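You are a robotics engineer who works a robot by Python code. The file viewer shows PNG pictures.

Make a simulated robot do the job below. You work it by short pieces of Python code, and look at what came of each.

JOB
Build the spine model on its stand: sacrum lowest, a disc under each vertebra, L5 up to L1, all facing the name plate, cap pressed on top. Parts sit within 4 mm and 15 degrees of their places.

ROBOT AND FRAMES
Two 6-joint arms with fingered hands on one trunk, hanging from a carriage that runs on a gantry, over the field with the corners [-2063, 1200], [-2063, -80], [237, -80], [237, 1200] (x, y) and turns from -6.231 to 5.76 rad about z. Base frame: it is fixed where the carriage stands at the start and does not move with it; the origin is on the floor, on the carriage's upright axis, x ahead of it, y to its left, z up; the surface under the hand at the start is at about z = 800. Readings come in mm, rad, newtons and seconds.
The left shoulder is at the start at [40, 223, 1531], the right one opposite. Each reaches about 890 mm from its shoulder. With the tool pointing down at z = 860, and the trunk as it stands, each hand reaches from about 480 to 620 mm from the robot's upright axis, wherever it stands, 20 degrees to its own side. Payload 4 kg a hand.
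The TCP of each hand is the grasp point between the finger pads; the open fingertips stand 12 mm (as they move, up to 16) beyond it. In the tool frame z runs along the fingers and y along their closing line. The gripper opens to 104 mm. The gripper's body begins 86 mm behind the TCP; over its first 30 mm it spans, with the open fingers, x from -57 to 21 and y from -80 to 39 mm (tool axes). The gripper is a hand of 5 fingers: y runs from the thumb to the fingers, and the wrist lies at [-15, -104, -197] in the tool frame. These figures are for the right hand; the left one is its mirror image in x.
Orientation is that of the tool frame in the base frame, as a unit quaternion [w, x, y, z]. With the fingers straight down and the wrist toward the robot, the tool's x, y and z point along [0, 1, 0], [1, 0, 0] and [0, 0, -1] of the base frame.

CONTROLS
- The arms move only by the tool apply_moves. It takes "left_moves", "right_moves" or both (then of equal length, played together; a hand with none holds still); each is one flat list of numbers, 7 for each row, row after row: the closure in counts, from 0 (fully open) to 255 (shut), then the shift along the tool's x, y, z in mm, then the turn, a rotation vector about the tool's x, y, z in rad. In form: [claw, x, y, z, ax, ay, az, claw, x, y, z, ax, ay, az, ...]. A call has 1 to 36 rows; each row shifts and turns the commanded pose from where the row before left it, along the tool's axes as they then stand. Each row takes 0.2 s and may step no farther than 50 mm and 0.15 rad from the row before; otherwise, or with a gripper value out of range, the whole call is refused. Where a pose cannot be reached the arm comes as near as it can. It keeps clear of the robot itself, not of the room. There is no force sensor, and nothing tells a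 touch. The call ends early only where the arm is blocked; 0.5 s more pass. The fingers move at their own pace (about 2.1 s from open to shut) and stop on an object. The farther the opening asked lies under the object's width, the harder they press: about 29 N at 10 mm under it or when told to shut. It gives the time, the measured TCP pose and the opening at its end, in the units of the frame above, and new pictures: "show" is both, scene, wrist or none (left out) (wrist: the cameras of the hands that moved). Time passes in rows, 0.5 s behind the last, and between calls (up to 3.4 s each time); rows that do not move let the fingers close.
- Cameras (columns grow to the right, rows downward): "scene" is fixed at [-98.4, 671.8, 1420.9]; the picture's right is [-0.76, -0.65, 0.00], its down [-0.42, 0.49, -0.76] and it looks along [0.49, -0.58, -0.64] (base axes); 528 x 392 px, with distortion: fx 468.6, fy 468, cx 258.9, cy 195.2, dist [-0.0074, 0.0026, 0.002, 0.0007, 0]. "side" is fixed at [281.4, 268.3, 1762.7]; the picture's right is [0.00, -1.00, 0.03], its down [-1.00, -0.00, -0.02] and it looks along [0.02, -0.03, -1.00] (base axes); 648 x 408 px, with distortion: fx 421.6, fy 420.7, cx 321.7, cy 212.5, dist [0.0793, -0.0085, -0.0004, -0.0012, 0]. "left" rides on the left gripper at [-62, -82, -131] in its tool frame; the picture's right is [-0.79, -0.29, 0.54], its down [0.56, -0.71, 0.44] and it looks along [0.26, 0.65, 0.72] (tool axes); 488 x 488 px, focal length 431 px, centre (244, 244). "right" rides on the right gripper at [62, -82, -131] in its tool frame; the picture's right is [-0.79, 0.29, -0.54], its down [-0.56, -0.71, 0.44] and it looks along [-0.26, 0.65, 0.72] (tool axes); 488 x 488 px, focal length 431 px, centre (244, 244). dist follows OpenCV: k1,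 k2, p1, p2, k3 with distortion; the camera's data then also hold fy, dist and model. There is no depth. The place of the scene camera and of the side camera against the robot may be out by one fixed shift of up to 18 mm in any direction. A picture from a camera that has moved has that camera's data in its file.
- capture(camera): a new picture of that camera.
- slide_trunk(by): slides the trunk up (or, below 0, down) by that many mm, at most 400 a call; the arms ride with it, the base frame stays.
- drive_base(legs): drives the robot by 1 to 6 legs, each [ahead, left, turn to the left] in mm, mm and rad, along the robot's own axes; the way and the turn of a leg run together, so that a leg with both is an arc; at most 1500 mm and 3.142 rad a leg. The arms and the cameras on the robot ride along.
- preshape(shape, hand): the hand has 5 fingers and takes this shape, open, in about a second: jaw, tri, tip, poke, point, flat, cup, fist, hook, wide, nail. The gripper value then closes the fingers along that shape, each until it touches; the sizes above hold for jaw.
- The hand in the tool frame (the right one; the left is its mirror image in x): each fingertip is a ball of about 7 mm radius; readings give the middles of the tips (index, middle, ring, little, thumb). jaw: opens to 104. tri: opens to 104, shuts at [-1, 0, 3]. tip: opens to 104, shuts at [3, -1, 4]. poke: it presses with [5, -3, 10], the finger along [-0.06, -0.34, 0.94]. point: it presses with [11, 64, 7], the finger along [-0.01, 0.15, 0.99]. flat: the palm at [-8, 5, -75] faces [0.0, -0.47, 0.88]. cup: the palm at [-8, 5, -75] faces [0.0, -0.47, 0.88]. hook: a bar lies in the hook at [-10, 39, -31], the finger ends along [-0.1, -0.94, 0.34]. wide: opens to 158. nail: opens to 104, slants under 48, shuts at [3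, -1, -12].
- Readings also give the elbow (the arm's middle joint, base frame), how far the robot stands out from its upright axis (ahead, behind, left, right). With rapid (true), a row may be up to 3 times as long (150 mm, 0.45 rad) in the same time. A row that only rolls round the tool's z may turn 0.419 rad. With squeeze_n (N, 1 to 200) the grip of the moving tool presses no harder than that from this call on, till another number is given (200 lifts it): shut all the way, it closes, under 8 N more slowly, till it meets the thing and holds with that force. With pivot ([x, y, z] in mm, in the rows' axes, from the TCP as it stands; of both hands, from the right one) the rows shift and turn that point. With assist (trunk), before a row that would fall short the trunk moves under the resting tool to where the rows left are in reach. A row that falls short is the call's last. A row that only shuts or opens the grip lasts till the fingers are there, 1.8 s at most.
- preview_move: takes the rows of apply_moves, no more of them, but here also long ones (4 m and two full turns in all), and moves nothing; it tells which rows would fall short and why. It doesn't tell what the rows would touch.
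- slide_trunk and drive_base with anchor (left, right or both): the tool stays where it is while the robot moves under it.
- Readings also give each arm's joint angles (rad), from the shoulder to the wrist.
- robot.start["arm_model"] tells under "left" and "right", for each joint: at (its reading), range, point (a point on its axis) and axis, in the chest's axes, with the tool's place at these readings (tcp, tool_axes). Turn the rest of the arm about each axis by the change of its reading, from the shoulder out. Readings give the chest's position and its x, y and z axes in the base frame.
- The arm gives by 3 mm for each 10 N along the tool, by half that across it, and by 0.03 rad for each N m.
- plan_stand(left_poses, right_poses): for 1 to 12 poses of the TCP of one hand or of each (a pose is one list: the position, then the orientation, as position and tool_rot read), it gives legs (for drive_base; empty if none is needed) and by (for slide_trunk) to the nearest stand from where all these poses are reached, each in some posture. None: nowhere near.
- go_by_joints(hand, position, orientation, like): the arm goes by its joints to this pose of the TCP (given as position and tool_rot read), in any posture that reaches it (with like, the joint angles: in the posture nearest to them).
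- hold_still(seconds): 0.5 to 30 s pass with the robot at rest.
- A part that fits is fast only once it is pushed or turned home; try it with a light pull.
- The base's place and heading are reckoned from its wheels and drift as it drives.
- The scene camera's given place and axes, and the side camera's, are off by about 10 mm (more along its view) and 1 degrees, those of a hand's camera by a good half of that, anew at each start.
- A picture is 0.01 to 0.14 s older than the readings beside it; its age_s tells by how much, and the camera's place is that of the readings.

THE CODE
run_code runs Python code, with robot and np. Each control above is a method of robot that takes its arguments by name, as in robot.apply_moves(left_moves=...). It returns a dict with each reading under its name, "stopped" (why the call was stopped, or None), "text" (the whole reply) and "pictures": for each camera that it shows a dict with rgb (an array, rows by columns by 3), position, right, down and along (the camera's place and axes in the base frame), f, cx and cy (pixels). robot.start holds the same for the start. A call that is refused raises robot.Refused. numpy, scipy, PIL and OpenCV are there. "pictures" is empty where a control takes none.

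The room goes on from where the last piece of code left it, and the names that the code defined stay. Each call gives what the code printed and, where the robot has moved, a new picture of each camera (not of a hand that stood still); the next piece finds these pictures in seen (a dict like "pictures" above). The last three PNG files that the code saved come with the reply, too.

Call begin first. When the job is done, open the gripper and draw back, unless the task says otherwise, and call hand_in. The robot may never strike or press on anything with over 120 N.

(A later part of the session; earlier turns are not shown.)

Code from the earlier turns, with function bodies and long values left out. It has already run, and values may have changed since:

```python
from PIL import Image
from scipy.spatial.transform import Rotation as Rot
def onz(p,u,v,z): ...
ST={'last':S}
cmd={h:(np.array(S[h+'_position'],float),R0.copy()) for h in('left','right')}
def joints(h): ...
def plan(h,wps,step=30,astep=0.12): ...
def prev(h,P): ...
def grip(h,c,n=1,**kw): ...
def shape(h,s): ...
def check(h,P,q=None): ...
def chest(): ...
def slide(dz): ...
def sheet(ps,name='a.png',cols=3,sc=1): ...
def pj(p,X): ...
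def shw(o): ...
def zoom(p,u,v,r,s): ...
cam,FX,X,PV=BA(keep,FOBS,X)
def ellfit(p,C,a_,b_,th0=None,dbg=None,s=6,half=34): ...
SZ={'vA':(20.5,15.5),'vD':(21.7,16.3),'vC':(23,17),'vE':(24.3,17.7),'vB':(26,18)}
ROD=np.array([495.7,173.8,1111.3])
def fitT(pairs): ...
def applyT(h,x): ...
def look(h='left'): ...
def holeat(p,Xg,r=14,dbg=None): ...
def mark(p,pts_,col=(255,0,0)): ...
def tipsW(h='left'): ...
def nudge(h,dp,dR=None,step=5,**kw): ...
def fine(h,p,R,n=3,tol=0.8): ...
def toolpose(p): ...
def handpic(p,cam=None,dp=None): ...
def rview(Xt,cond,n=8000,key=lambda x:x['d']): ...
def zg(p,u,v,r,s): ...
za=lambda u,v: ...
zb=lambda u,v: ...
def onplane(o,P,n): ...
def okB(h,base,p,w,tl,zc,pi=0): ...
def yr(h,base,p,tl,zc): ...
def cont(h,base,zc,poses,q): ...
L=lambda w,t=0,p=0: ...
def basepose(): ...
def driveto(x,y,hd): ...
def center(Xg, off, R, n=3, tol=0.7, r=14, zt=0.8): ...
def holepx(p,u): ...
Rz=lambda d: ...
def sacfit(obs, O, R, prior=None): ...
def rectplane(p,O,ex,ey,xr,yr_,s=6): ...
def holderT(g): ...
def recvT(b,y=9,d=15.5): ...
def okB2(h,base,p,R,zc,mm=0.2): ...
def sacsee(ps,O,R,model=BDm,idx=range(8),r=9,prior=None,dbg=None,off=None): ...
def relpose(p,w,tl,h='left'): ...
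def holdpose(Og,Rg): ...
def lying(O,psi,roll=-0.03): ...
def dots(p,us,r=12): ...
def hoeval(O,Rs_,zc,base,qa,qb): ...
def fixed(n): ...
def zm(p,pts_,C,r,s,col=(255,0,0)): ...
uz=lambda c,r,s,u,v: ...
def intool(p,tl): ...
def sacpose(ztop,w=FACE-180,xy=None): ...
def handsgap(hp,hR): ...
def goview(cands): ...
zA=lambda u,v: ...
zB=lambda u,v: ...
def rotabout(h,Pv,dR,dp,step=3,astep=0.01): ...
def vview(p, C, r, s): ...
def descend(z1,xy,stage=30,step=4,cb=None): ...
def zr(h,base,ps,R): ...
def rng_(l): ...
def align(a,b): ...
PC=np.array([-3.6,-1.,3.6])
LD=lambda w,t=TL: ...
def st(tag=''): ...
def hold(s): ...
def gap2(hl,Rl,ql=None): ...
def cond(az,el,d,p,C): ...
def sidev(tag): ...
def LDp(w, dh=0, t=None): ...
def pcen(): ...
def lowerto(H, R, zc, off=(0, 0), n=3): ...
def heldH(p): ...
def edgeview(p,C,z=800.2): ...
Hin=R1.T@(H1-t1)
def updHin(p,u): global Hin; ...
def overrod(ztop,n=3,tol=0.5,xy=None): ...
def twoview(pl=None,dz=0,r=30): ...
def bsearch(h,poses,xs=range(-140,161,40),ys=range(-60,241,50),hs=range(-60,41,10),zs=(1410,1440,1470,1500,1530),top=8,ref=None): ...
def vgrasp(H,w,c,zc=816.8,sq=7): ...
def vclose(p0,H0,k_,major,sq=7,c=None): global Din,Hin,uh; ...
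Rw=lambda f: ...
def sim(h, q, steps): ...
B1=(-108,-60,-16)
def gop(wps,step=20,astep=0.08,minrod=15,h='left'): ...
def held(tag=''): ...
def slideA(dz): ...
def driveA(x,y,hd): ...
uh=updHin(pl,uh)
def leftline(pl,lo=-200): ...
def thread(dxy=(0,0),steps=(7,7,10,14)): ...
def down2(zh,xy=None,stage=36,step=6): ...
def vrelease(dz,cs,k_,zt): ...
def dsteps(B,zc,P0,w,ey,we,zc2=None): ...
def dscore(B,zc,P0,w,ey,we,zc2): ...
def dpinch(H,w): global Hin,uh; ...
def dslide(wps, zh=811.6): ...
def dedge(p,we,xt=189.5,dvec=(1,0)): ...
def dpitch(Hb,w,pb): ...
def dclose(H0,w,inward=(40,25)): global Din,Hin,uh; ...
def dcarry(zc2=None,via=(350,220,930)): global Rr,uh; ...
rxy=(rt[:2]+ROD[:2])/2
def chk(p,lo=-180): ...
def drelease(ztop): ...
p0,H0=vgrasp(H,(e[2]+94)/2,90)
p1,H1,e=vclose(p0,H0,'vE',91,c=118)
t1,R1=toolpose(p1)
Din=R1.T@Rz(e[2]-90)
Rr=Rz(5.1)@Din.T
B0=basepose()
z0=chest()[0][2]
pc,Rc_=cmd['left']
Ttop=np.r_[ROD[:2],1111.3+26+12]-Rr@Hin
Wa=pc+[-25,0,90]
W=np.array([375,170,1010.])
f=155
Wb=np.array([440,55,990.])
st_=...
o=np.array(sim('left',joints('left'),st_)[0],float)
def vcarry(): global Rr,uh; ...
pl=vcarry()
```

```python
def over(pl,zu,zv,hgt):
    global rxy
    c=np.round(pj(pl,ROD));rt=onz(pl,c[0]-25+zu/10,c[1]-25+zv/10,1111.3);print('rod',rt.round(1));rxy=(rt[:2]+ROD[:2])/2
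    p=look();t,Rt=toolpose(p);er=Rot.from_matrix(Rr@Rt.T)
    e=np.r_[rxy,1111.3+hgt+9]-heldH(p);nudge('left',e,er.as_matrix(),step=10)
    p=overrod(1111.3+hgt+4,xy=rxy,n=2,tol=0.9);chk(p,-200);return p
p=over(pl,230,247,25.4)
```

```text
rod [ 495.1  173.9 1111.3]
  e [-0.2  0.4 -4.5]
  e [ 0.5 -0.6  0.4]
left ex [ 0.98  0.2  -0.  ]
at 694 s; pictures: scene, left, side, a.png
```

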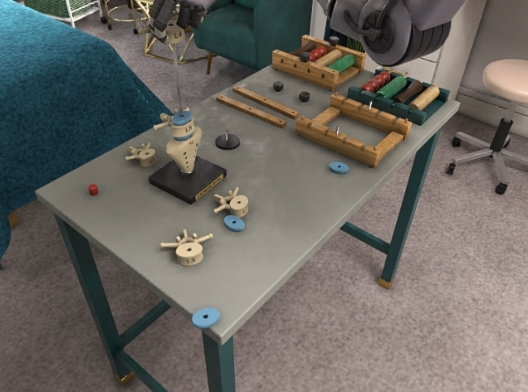

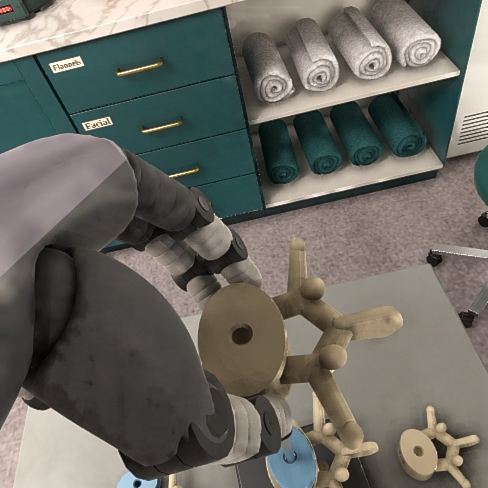

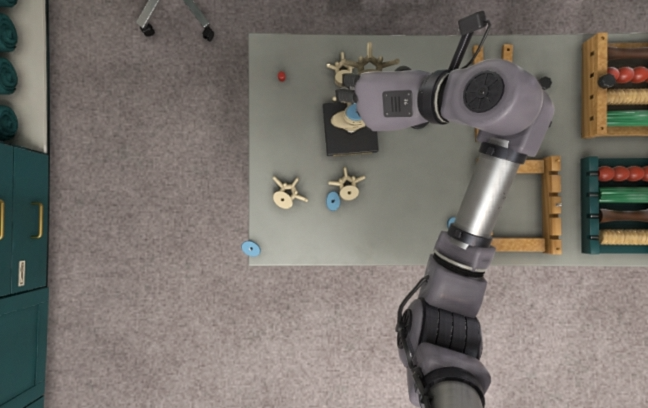

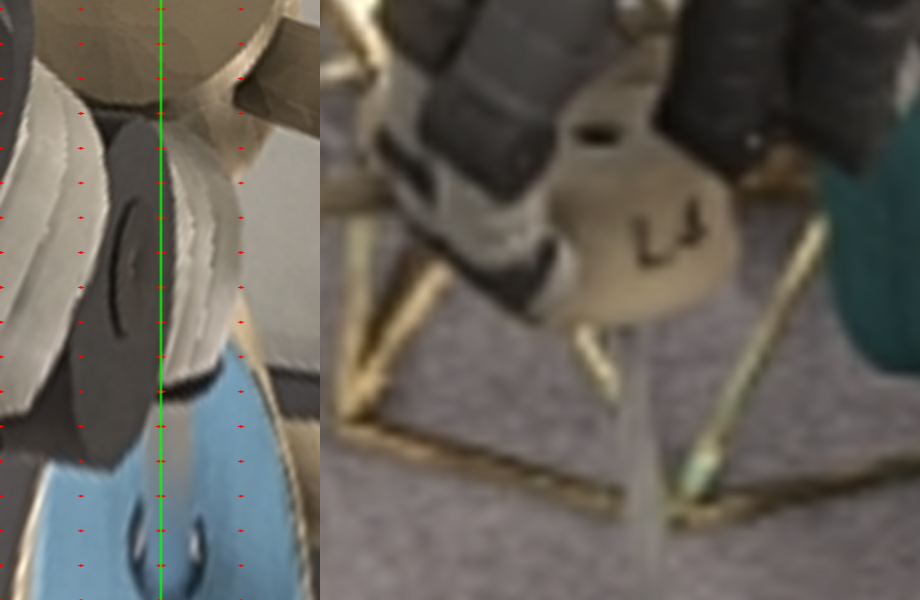

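```python
nudge('left',(0.5,-1.3,-1.5));p=look();print(np.r_[rxy,0]-heldH(p));chk(p,-200)
```

```text
[   -0.09670501     1.75635148 -1139.34978778]
left ex [ 0.98  0.2  -0.  ]
at 694 s; pictures: scene, side, a.png
```

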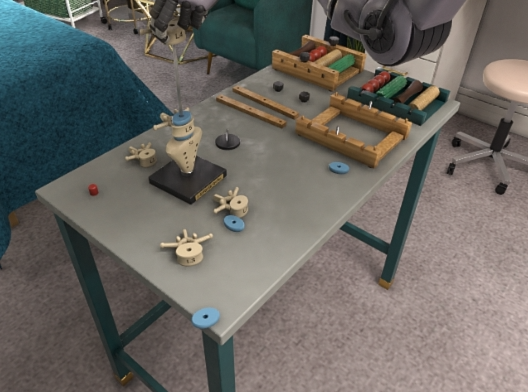

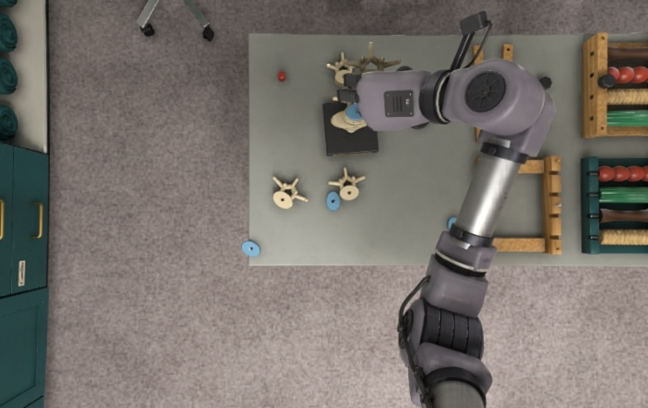

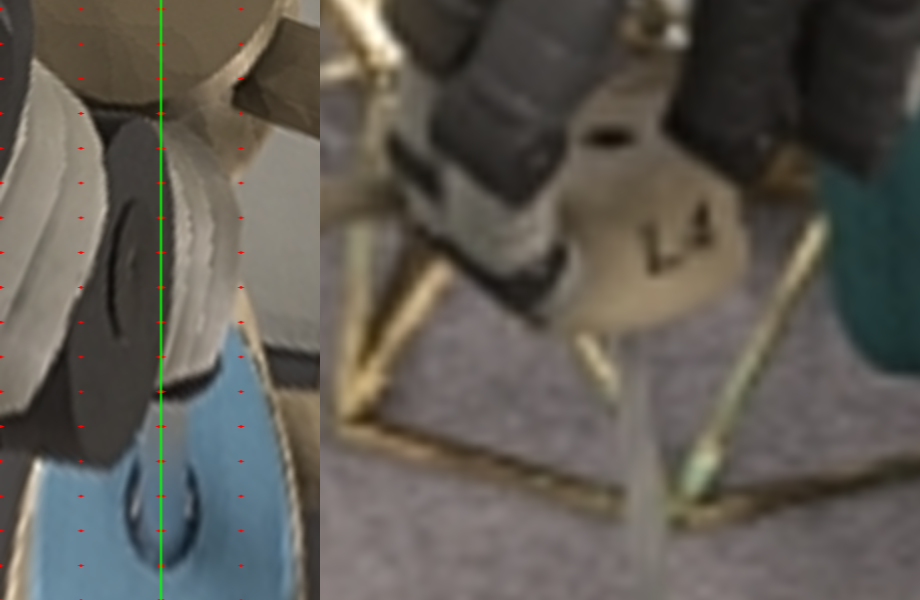

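```python
p=thread((0,0.3),steps=(6,7,10,14))
```

```text
z [ 496.8  172.  1135. ] lag 1.7 px [ 0.5 -0.3] open 40.6
z [ 495.5  172.2 1125.7] lag -1.1 px [ 0.5 -2. ] open 41.2
z [ 495.   172.8 1117.5] lag 1.4 px [ 0.3 -1.8] open 41.3
z [ 496.2  172.2 1103.1] lag 1.0 px [-2.6 -1.3] open 42.3
at 699 s; pictures: scene, left, side, a.png
```

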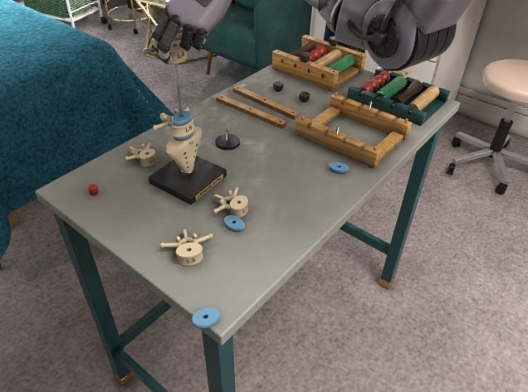

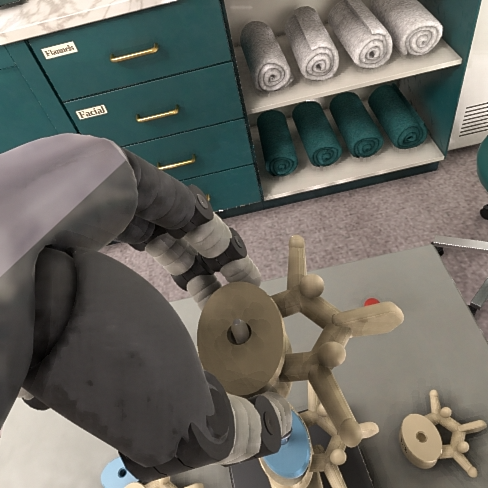

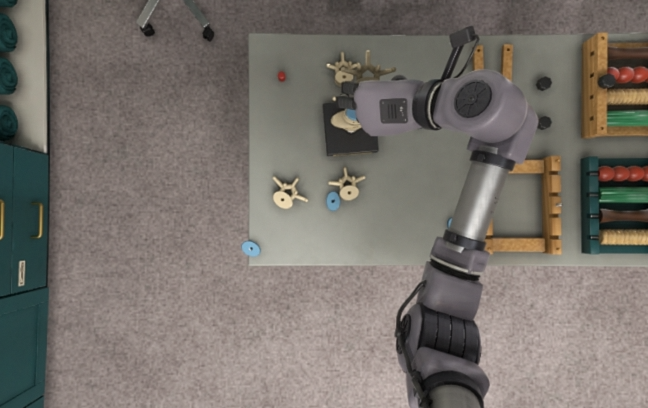

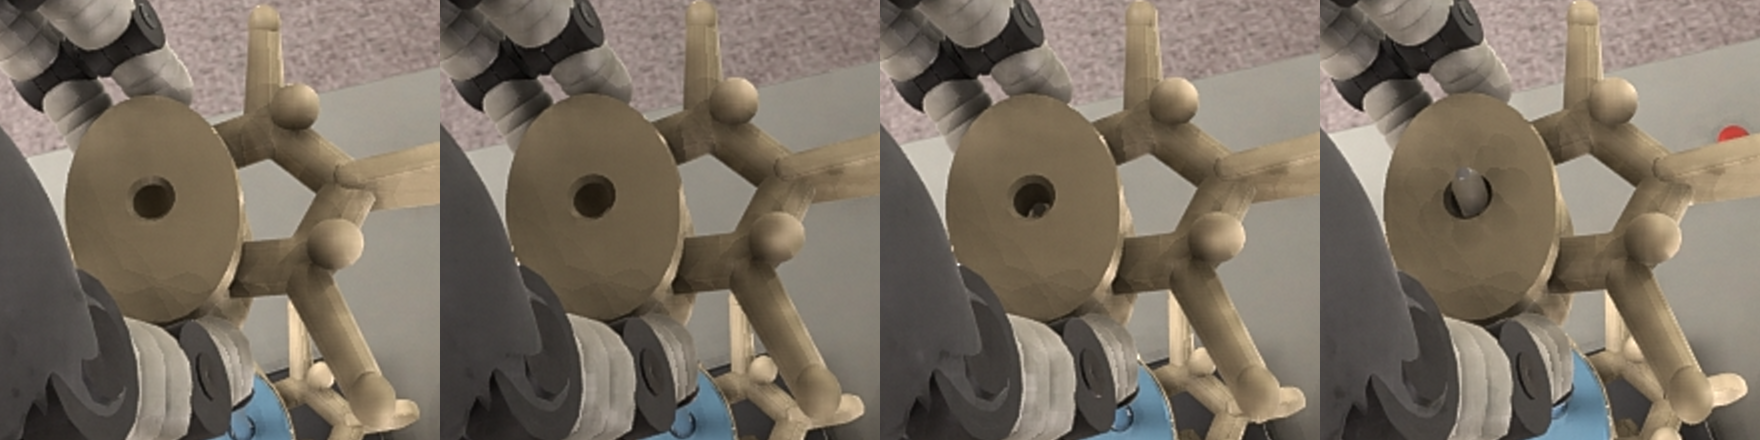

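```python
p=down2(985.5+4,xy=(495.7,173.6))
dbg=[];e=ellfit(p,heldH(p),*SZ['vE'],95,dbg=dbg);print(e)
if abs(e[2]-95.1)<6: vrelease(np.clip(985.7-heldH(p)[2],-6,0),(150,130,110,92),'vE',986.2)
```

```text
{'err': 0.0, 'margin': 0.37, 'rod': 18, 'fing': 2, 'tab': 226, 'dq': 0.08, 'sv': 0.365, 'q': array([ 0.29, -0.03,  1.06, -0.8 , -1.37,  2.31])} every row is in reach
[[496.8, 172.1, 1062.3], [495.6, 172.9, 1024.2], [495.4, 173.6, 990.5], [495.4, 173.7, 984.7]]
[495.1 173.3 989.6] 42.4
[494.84907226 173.51938056  91.2646789   49.57653136  34.44847148]
seat [495.5 173.1 985.7] lag [0.6 0.4 0.6]
open 65.4
[495.5 173.3  91.1  48.5  33.8]
at 713 s; pictures: scene, left, side, a.png
```

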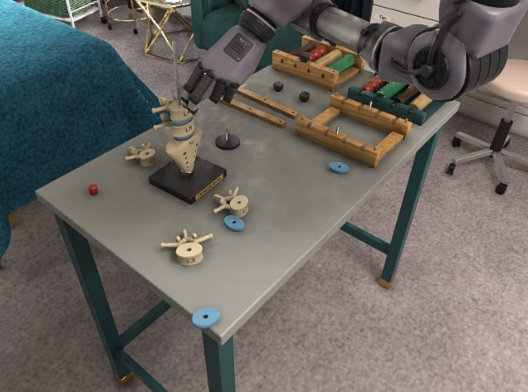

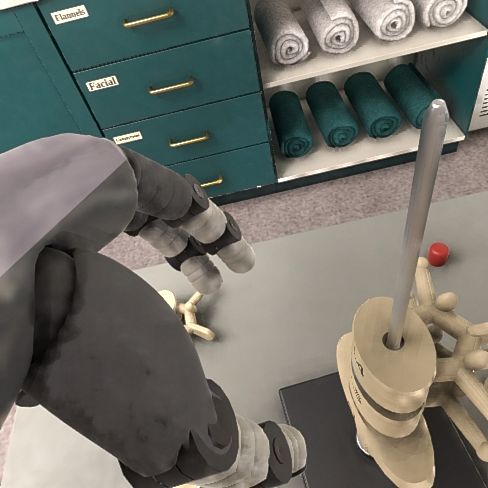

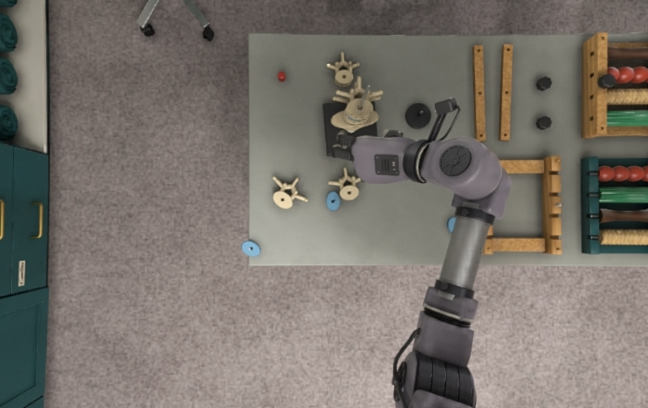

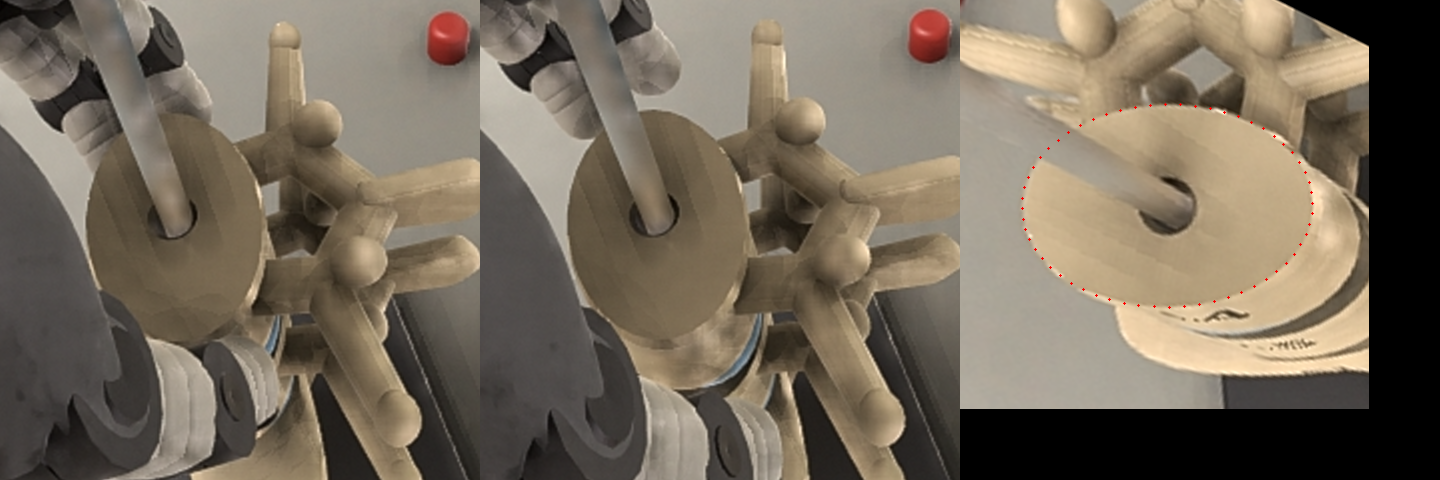

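```python
driveto(-180,-60,-16)
shape('left','tip');grip('left',125,1)
k_='d5';R=LDp(-67,2);T=X[k_]+[0,0,25]-R@PC
gop([((320,170,1010),LDp(40,2))],step=25,astep=0.1)
slide(1450-chest()[0][2])
P=plan('left',[((290,80,920),LDp(-15,2)),(T+[0,10,50],R),(T,R)],20,0.08);print(check('left',P),prev('left',P))
gop([((290,80,920),LDp(-15,2)),(T+[0,10,50],R),(T+[0,0,10],R)])
p=look();H,u=holeat(p,X[k_]);dbg=[];e=ellfit(p,H,21.8,15.3,23,dbg=dbg);print(H,u,e)
sheet([p['rgb'],dbg[0]],'a.png',2)
```

```text
[-180.5, -57.7, -0.282] [-177.1, -59.7, 1531.3] None
[-177.1  -59.7  -16. ]
trunk [-177.3, -60.6, 1449.6] [-2.3  0.4 -0.6] None
{'err': 0.0, 'margin': 0.35, 'rod': 151, 'fing': 132, 'tab': 75, 'dq': 0.1, 'sv': 0.372, 'q': array([ 0.2 , -0.05,  1.27,  0.64, -1.32, -0.69])} every row is in reach
[267.3695211  -68.98507486 809.60937994] (np.float64(257.86985017787157), np.float64(372.38037499681826)) [266.94991643 -68.88732135  18.95949375  43.9796826   31.86345373]
at 727 s; pictures: scene, right, left, side, a.png
```

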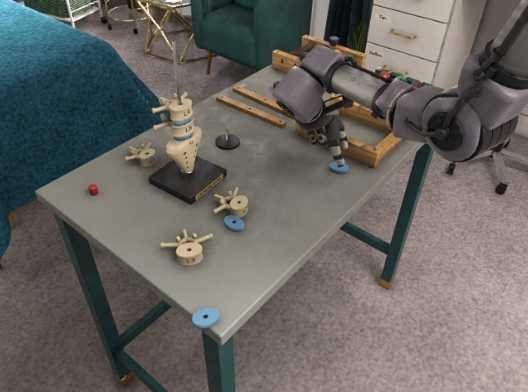

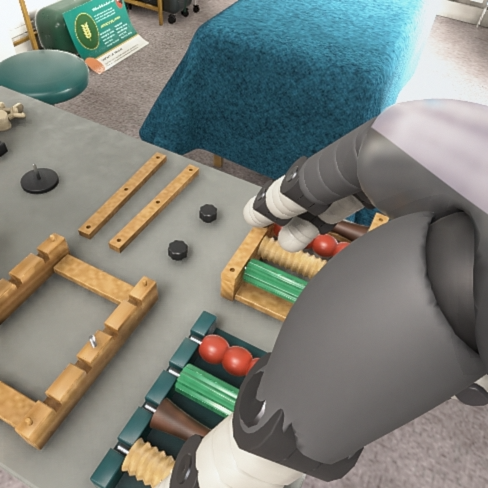

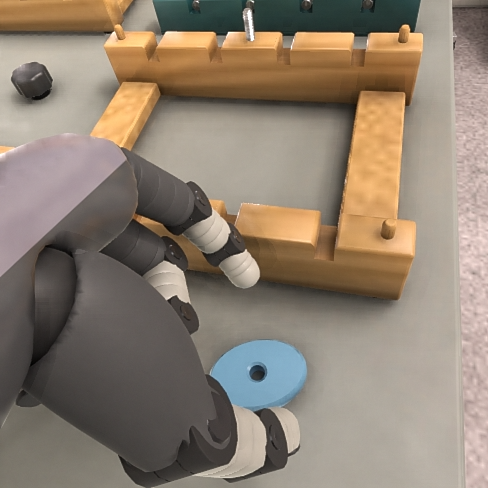

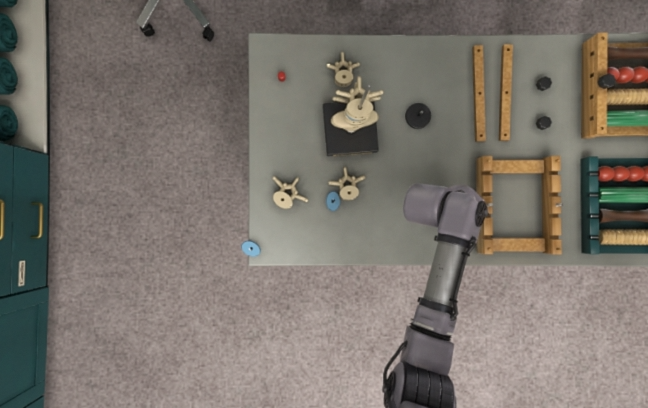

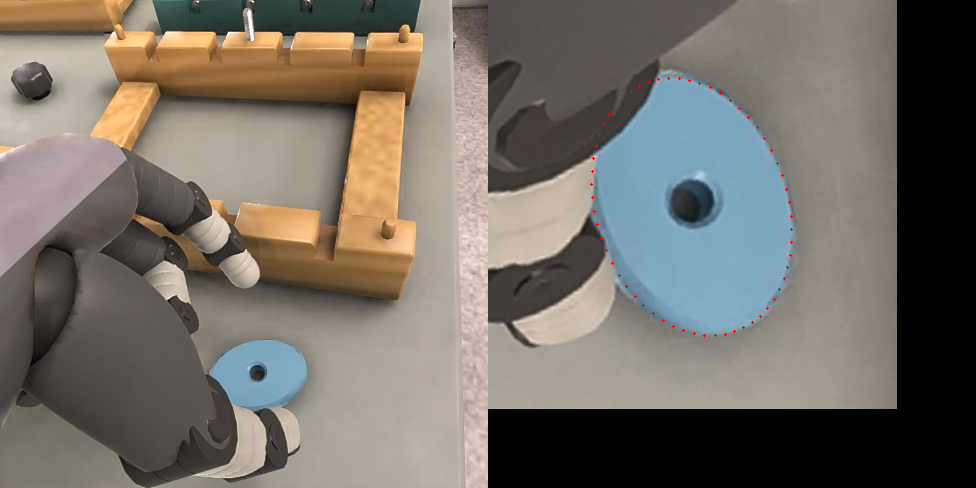

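```python
print(onz(p,300,286,800),onz(p,398,298,800),onz(p,318,246,846),onz(p,412,254,846))
assert onz(p,300,286,800)[1]<-113
dpinch(H,-69)
Image.open('a.png').save('b.png')
p=dslide([(262,-40,-60),(245,10,-40),(228,60,-20),(213,100,-10),(200,110,-8)])
```

```text
[ 257.27401674 -121.95606112  800.        ] [ 207.18561294 -123.57488075  800.        ] [ 247.50841776 -118.10261367  846.        ] [ 208.44883951 -120.10080066  846.        ]
  hole [268.1 -70.1 809.6] e [ 2.8 -0.3 -2.7] rot [-1.  2. -3.]
  hole [267.7 -69.5 809.6] e [-0.3 -0.1 -1.2] rot [-2.  0. -2.]
  hole [267.1 -69.2 809.6] e [ 0.6 -0.9 -0.1] rot [-3.  2. -1.]
  hole [267.4 -69.9 809.6] e [-0.3  0.3  0.5] rot [-1.  1. -3.]
down cmd z 813.1 err [-1.8 -1.3 -2.4] [ 1. -2.  2.] tips z [807.4 810.9] [[-7.7, 29.3, 4.4], [-0.4, -31.3, 3.1]]
pre [266.5 -69.4 809.6] [259.4 346. ] [267.1 -69.6  21.7  44.9  29.9] [-4.2 -3.2  3.8]
shut cmd z 813.1 err [-1.9 -1.4 -2.1] [ 1. -2.  2.] tips z [808.8 810.3] [[-7.2, 20.2, 3.8], [0.0, -21.8, 3.0]]
[267.5 -70.8 809.6] [257.3 342.9] [-3.8 -1.6  3.7] 28.0
[257.1 343.6]
 cmd z 815.6 err [-2.7  0.4 -1. ] [ 1. -2.  2.] tips z [812.4 813.1] [[-7.2, 20.2, 3.8], [1.0, -21.4, 3.4]]
[ 0.8 -0. ] [261.3 -40.2 811.9] 28.3
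[0.8 1.6] [244.4  10.8 812. ] 26.1
[-0.1  1.8] [226.7  60.8 812.7] 25.5
[0.3 0.3] [214.4  98.7 811.3] 25.7
[-0.1  0.4] [198.4 110.7 812.5] 25.7
at 742 s; pictures: scene, left, side, b.png, a.png
```

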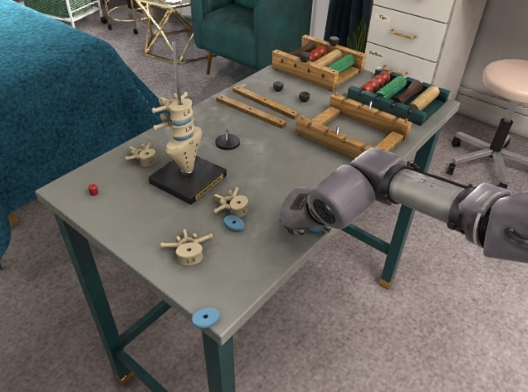

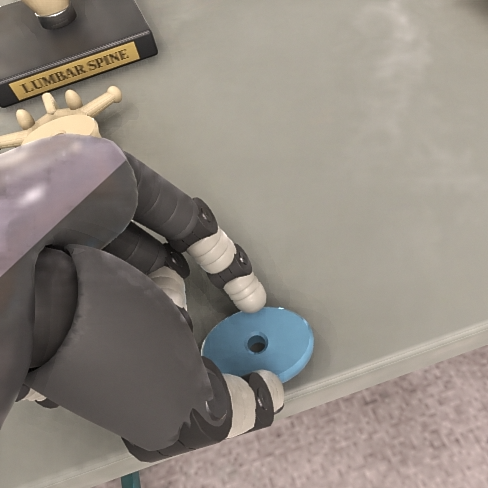

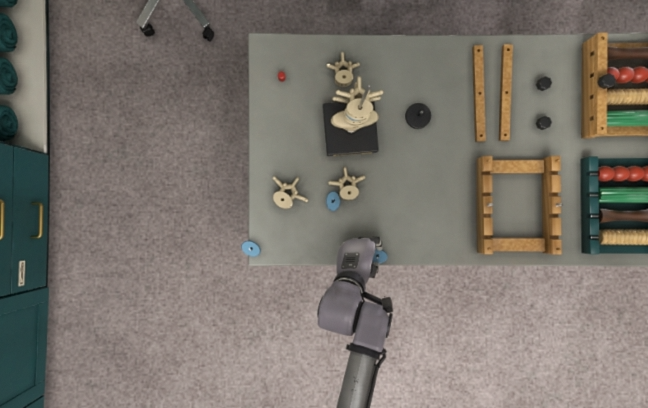

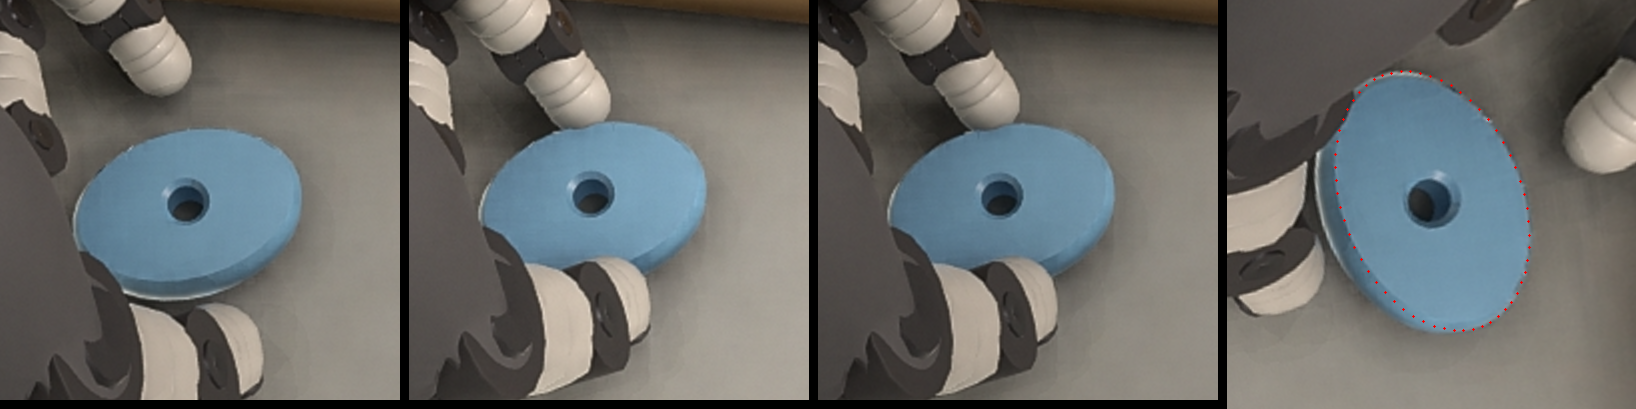

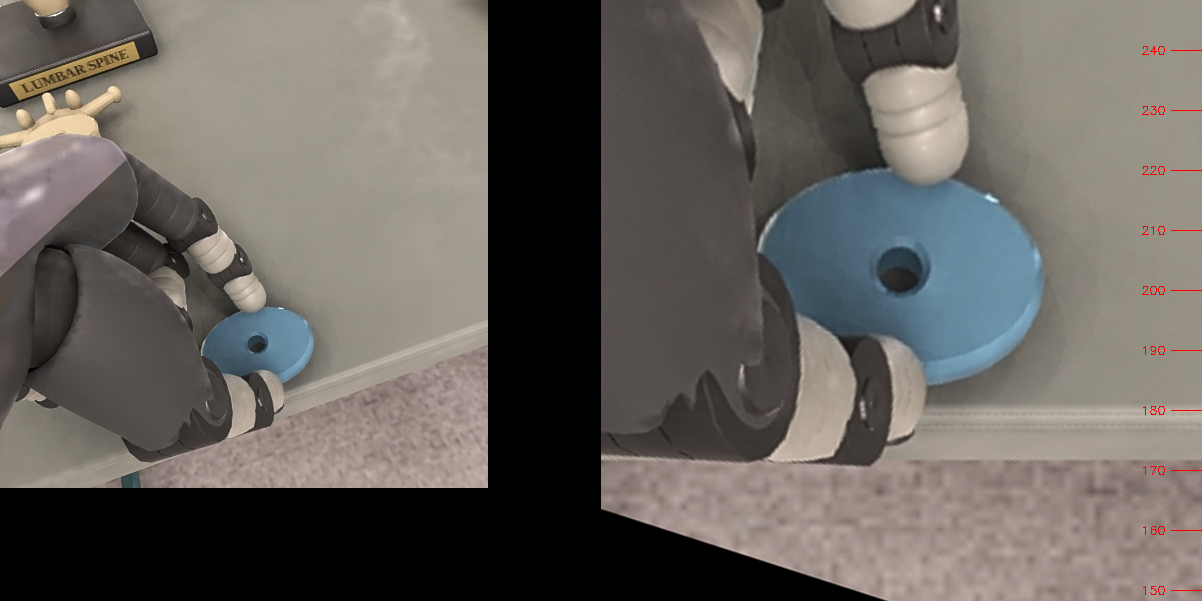

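```python
nudge('left',(0,0,-2.5),step=2);grip('left',155,3);p=look();H,u=holeat(p,np.r_[heldH(p)[:2],809.4]);t,Rt=toolpose(p);print(H,u,t+Rt@PC)
R=LDp(-8,2)
p,H=center(H,np.array([0,0,810.0-H[2]])-R@PC,R,n=2,zt=0.8,tol=0.9);st()
p0=look();H0,u0=holeat(p0,H);grip('left',170,1);grip('left',255,3,squeeze_n=3);st('shut')
p1=look();H1,uh=holeat(p1,H0);uh=np.array(uh);t1,R1=toolpose(p1);Hin=R1.T@(H1-t1);print(H1.round(1),uh.round(1),Hin.round(1),ST['last']['left_opening'])
nudge('left',(0,0,1.5),step=2);p=look();print(holepx(p,uh),heldH(p))
sheet([zoom(x,265,345,100,2) for x in(p0,p1,p)],'a.png',4)
```

```text
[197.33148238 111.92676715 809.4       ] (np.float64(259.3554665416953), np.float64(344.24338173087614)) [198.29943257 112.78566455 810.42904372]
  hole [197.3 111.9 809.4] e [-1.  -0.8 -0.5] rot [-4.  8.  5.]
  hole [196.7 110.5 809.4] e [-0.5 -1.   0.2] rot [-3.  8.  3.]
  hole [197.3 111.9 809.4] e [-1.   0.4  0.6] rot [-4.  6.  5.]
 cmd z 810.1 err [-1.5  2.2  0.5] [ 2. -5. -5.] tips z [808.3 810. ] [[-8.4, 28.5, 3.8], [0.4, -27.9, 3.1]]
shut cmd z 810.1 err [0.6 1.2 0.9] [ 1. -4. -5.] tips z [808.8 809.8] [[-7.8, 22.4, 4.0], [0.1, -20.1, 3.2]]
[201.4 111.2 809.4] [252.4 338.6] [-2.6  0.9  3.2] 31.3
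[252.93103915 339.60243913] [200.27554682 111.15362341 808.72136207]
at 749 s; pictures: scene, left, side, a.png
```

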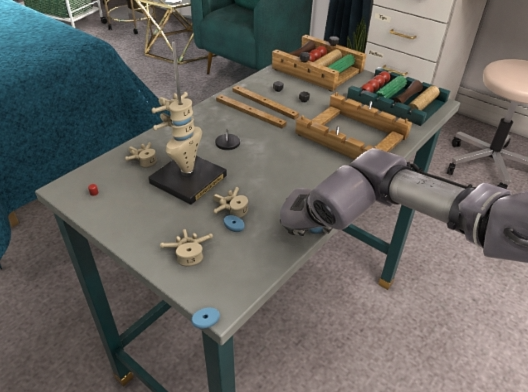

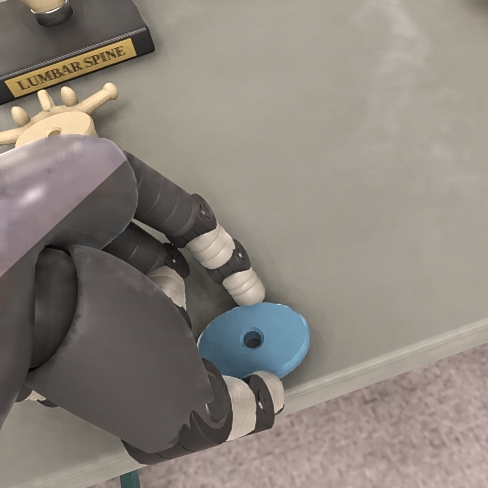

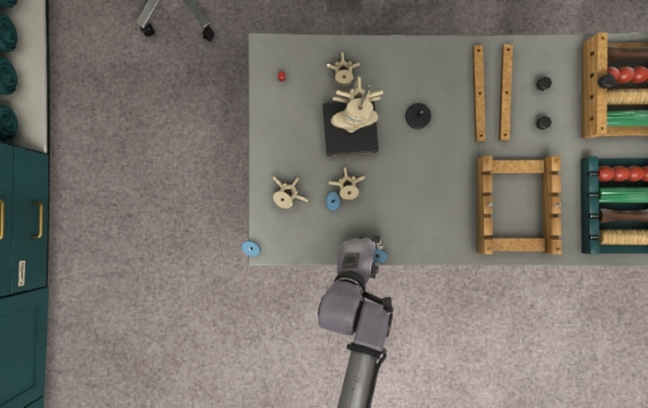

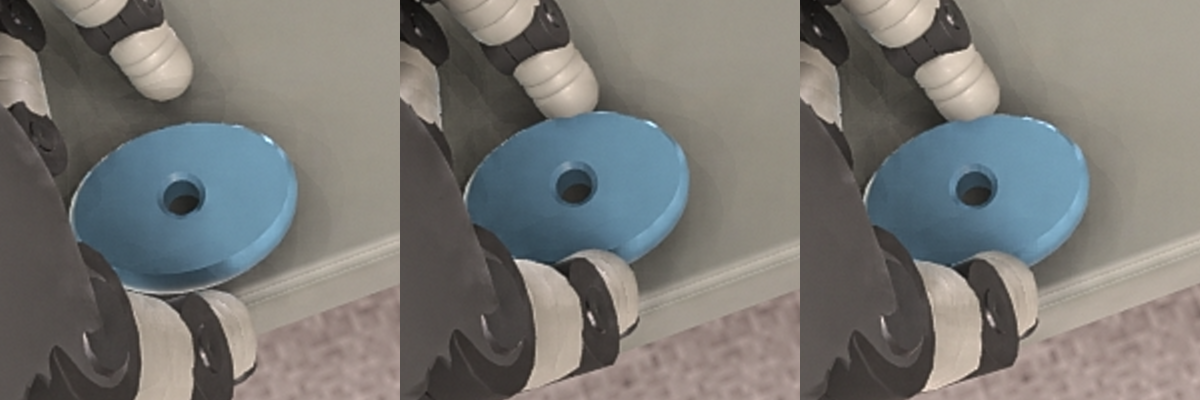

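```python
nudge('left',(0,0,1.8),step=2);p=look()
p0,H0,wd=dedge(p,-8,xt=190)
```

```text
[1.48203446 1.79605939] [191.5 111.  808.7]
[188.9 110.7 809.4] [188.3 110.5  87.5  45.   33.4]
pitched [189.4 109.9 809.4] [255.6 333.6] pinch-hole [-1.5  0.5 -3.3] [811.1 801.9]
at 755 s; pictures: scene, left, side, a.png
```

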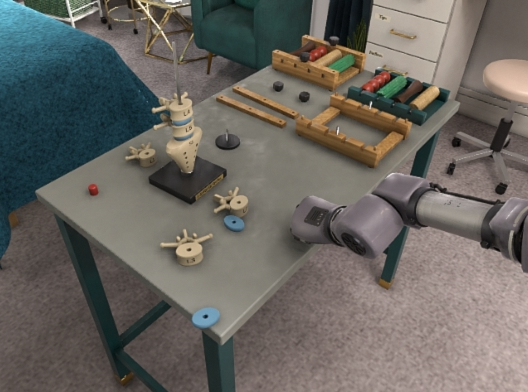

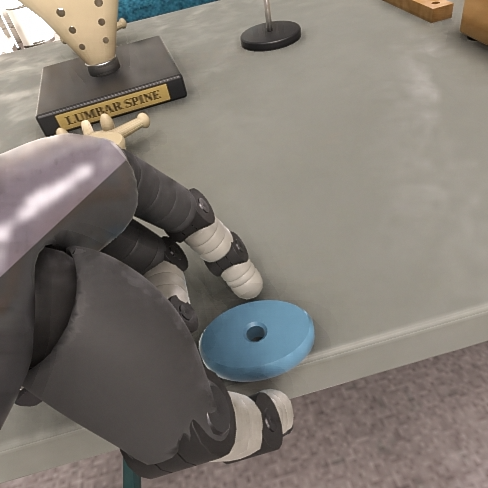

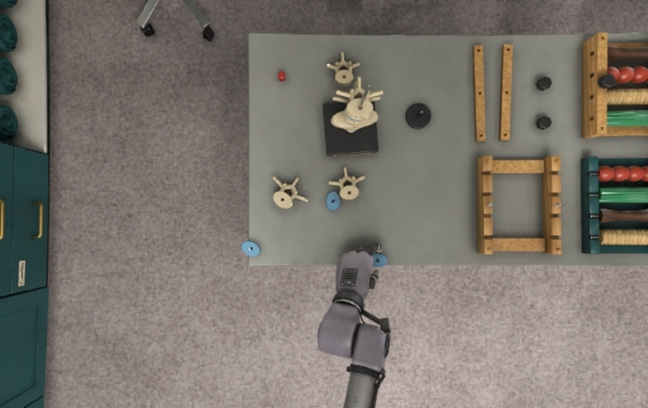

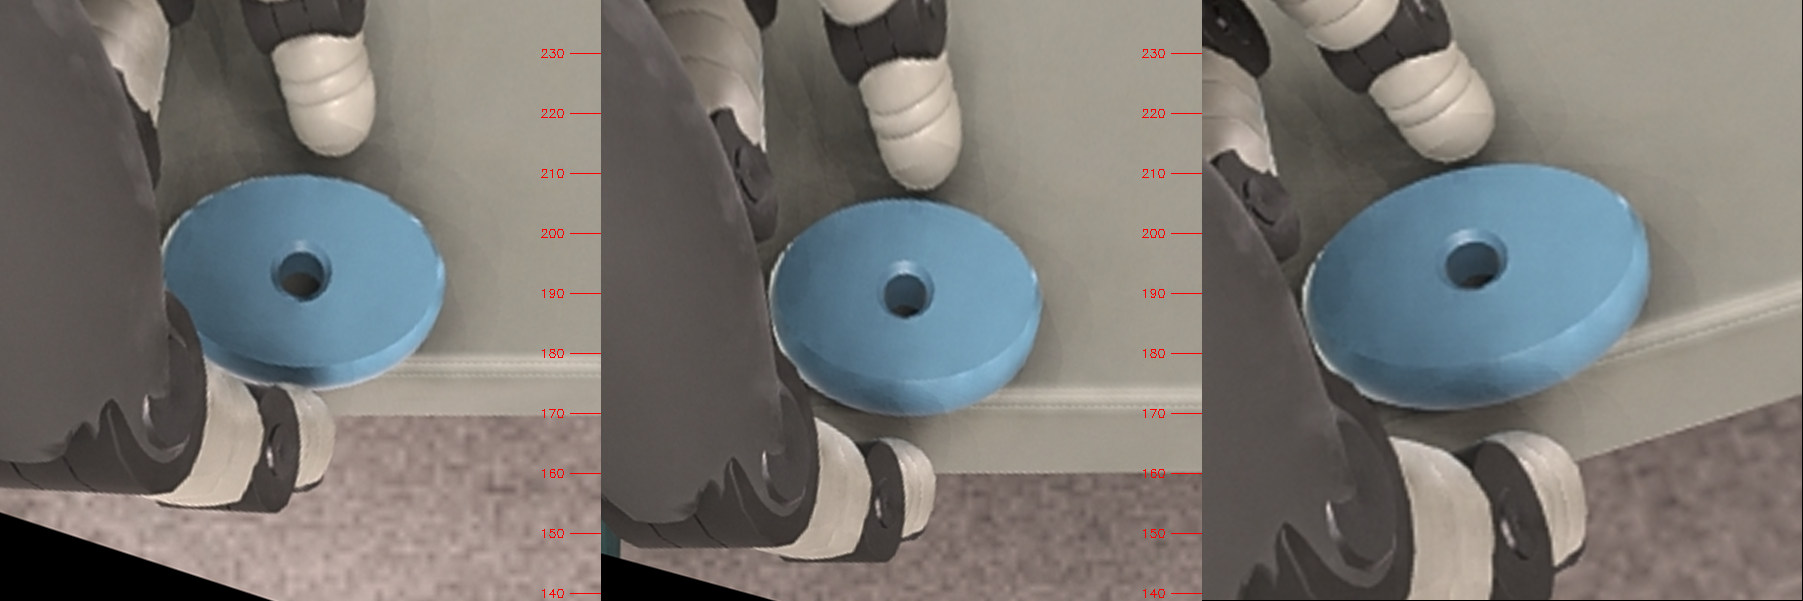

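```python
nudge('left',(2,-0.4,0))
dclose(H0,-4)
```

```text
shut cmd z 808.5 err [-2.2 -0.2  0.5] [ 4.  4. -0.] tips z [810.8 803.3] [[-7.4, 19.6, 4.1], [0.6, -23.6, 3.2]]
[255.4 339.9] [254.8 339.2] [-4.3 -0.9  1.5] 29.8
[255.6 339.3]
[255.4 339.3] 27.2
at 765 s; pictures: scene, left, side, a.png
```

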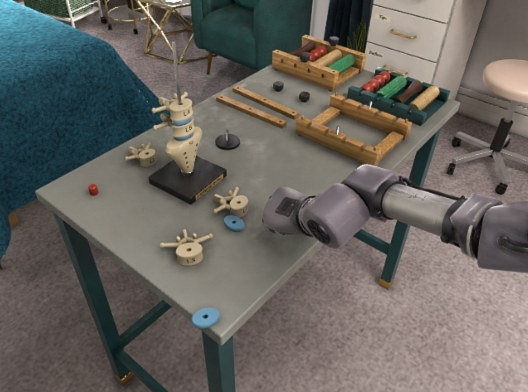

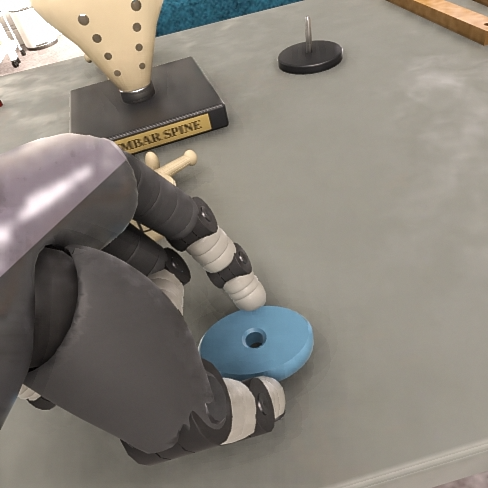

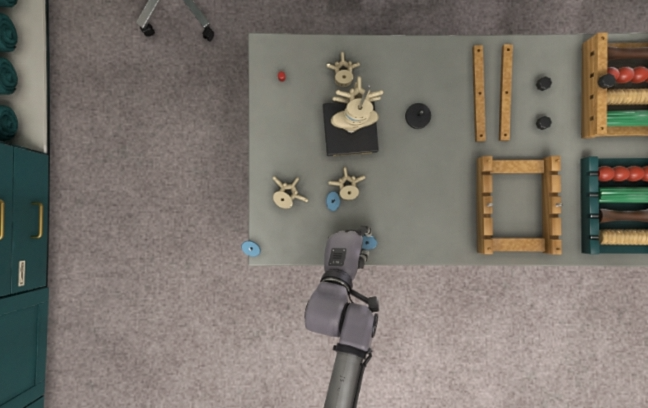

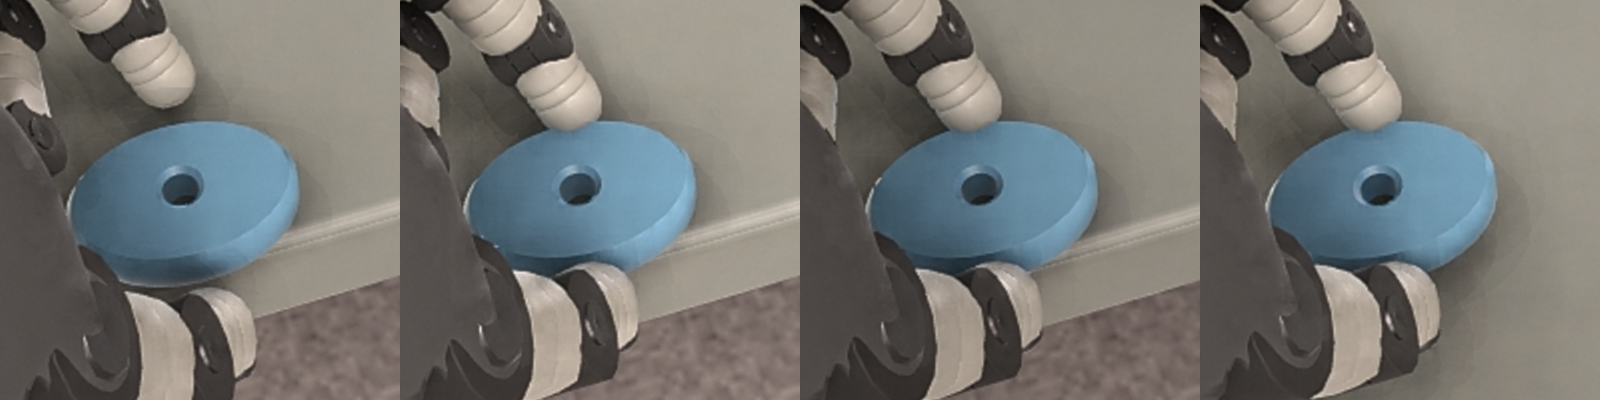

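```python
def dtest(n=6):
    a=look();hold(n)
    for i in range(2):
        nudge('left',(0,25,15),step=35);nudge('left',(0,-25,-15),step=35)
    b=held();print(np.array(ST['last']['left_fingertips'])[[0,4]].tolist())
    sheet([zoom(x,255,335,60,5) for x in(a,b)],'a.png',2)
dtest()
```

```text
held px [-0.1 -0.8] open 26.4
[[-7.4, 20.0, 5.0], [0.0, -21.8, 3.4]]
at 774 s; pictures: scene, side, a.png
```

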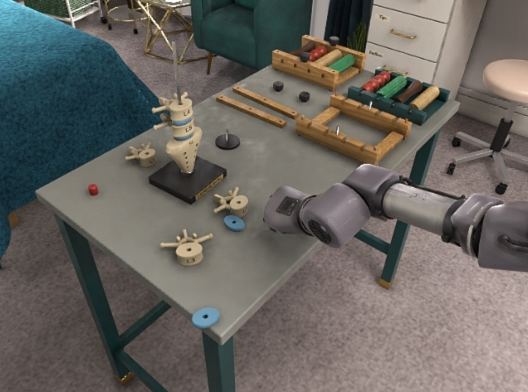

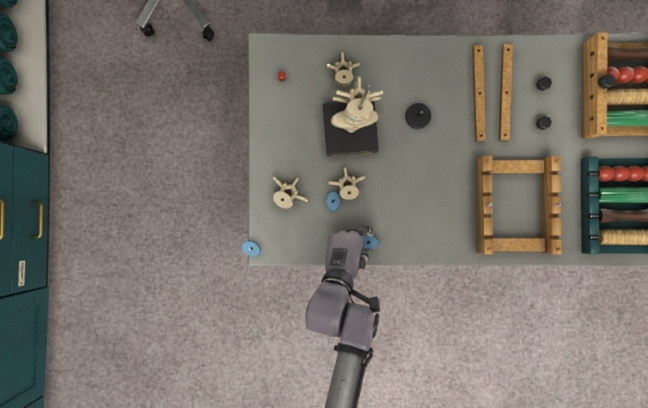

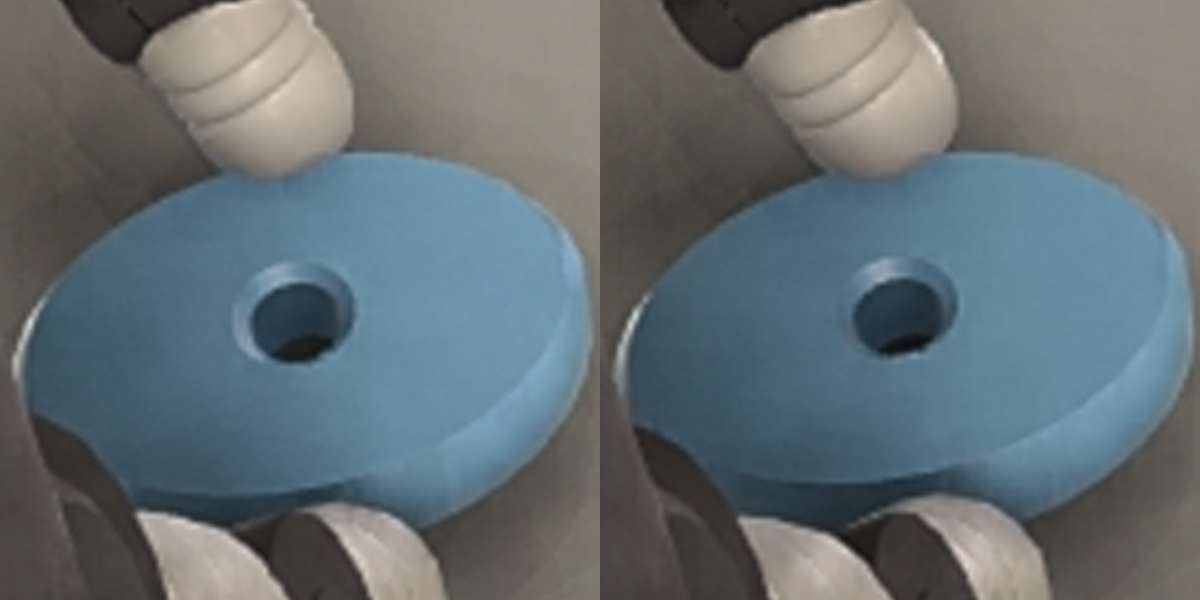

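```python
p=look();Hc=heldH(p);print(Hc)
nudge('left',(190.3-Hc[0],111-Hc[1],0),step=8);p=look();Hc=heldH(p);print(Hc)
nudge('left',(np.clip(190-Hc[0],-2,2),0,811.8-Hc[2]),step=3);p=look();Hc=heldH(p);print(Hc);st()
sheet([edgeview(p,Hc),zoom(p,265,345,100,3)],'a.png',2)
```

```text
[230.84755818 135.95667867 821.59686235]
[191.90745623 112.38968054 819.96004117]
[187.72380973 111.82320737 810.91918525]
 cmd z 812.3 err [-2.5  1.  -0.9] [ 1. -4.  0.] tips z [812.  804.6] [[-6.7, 18.9, 5.2], [1.5, -22.6, 3.9]]
at 776 s; pictures: scene, left, side, a.png
```

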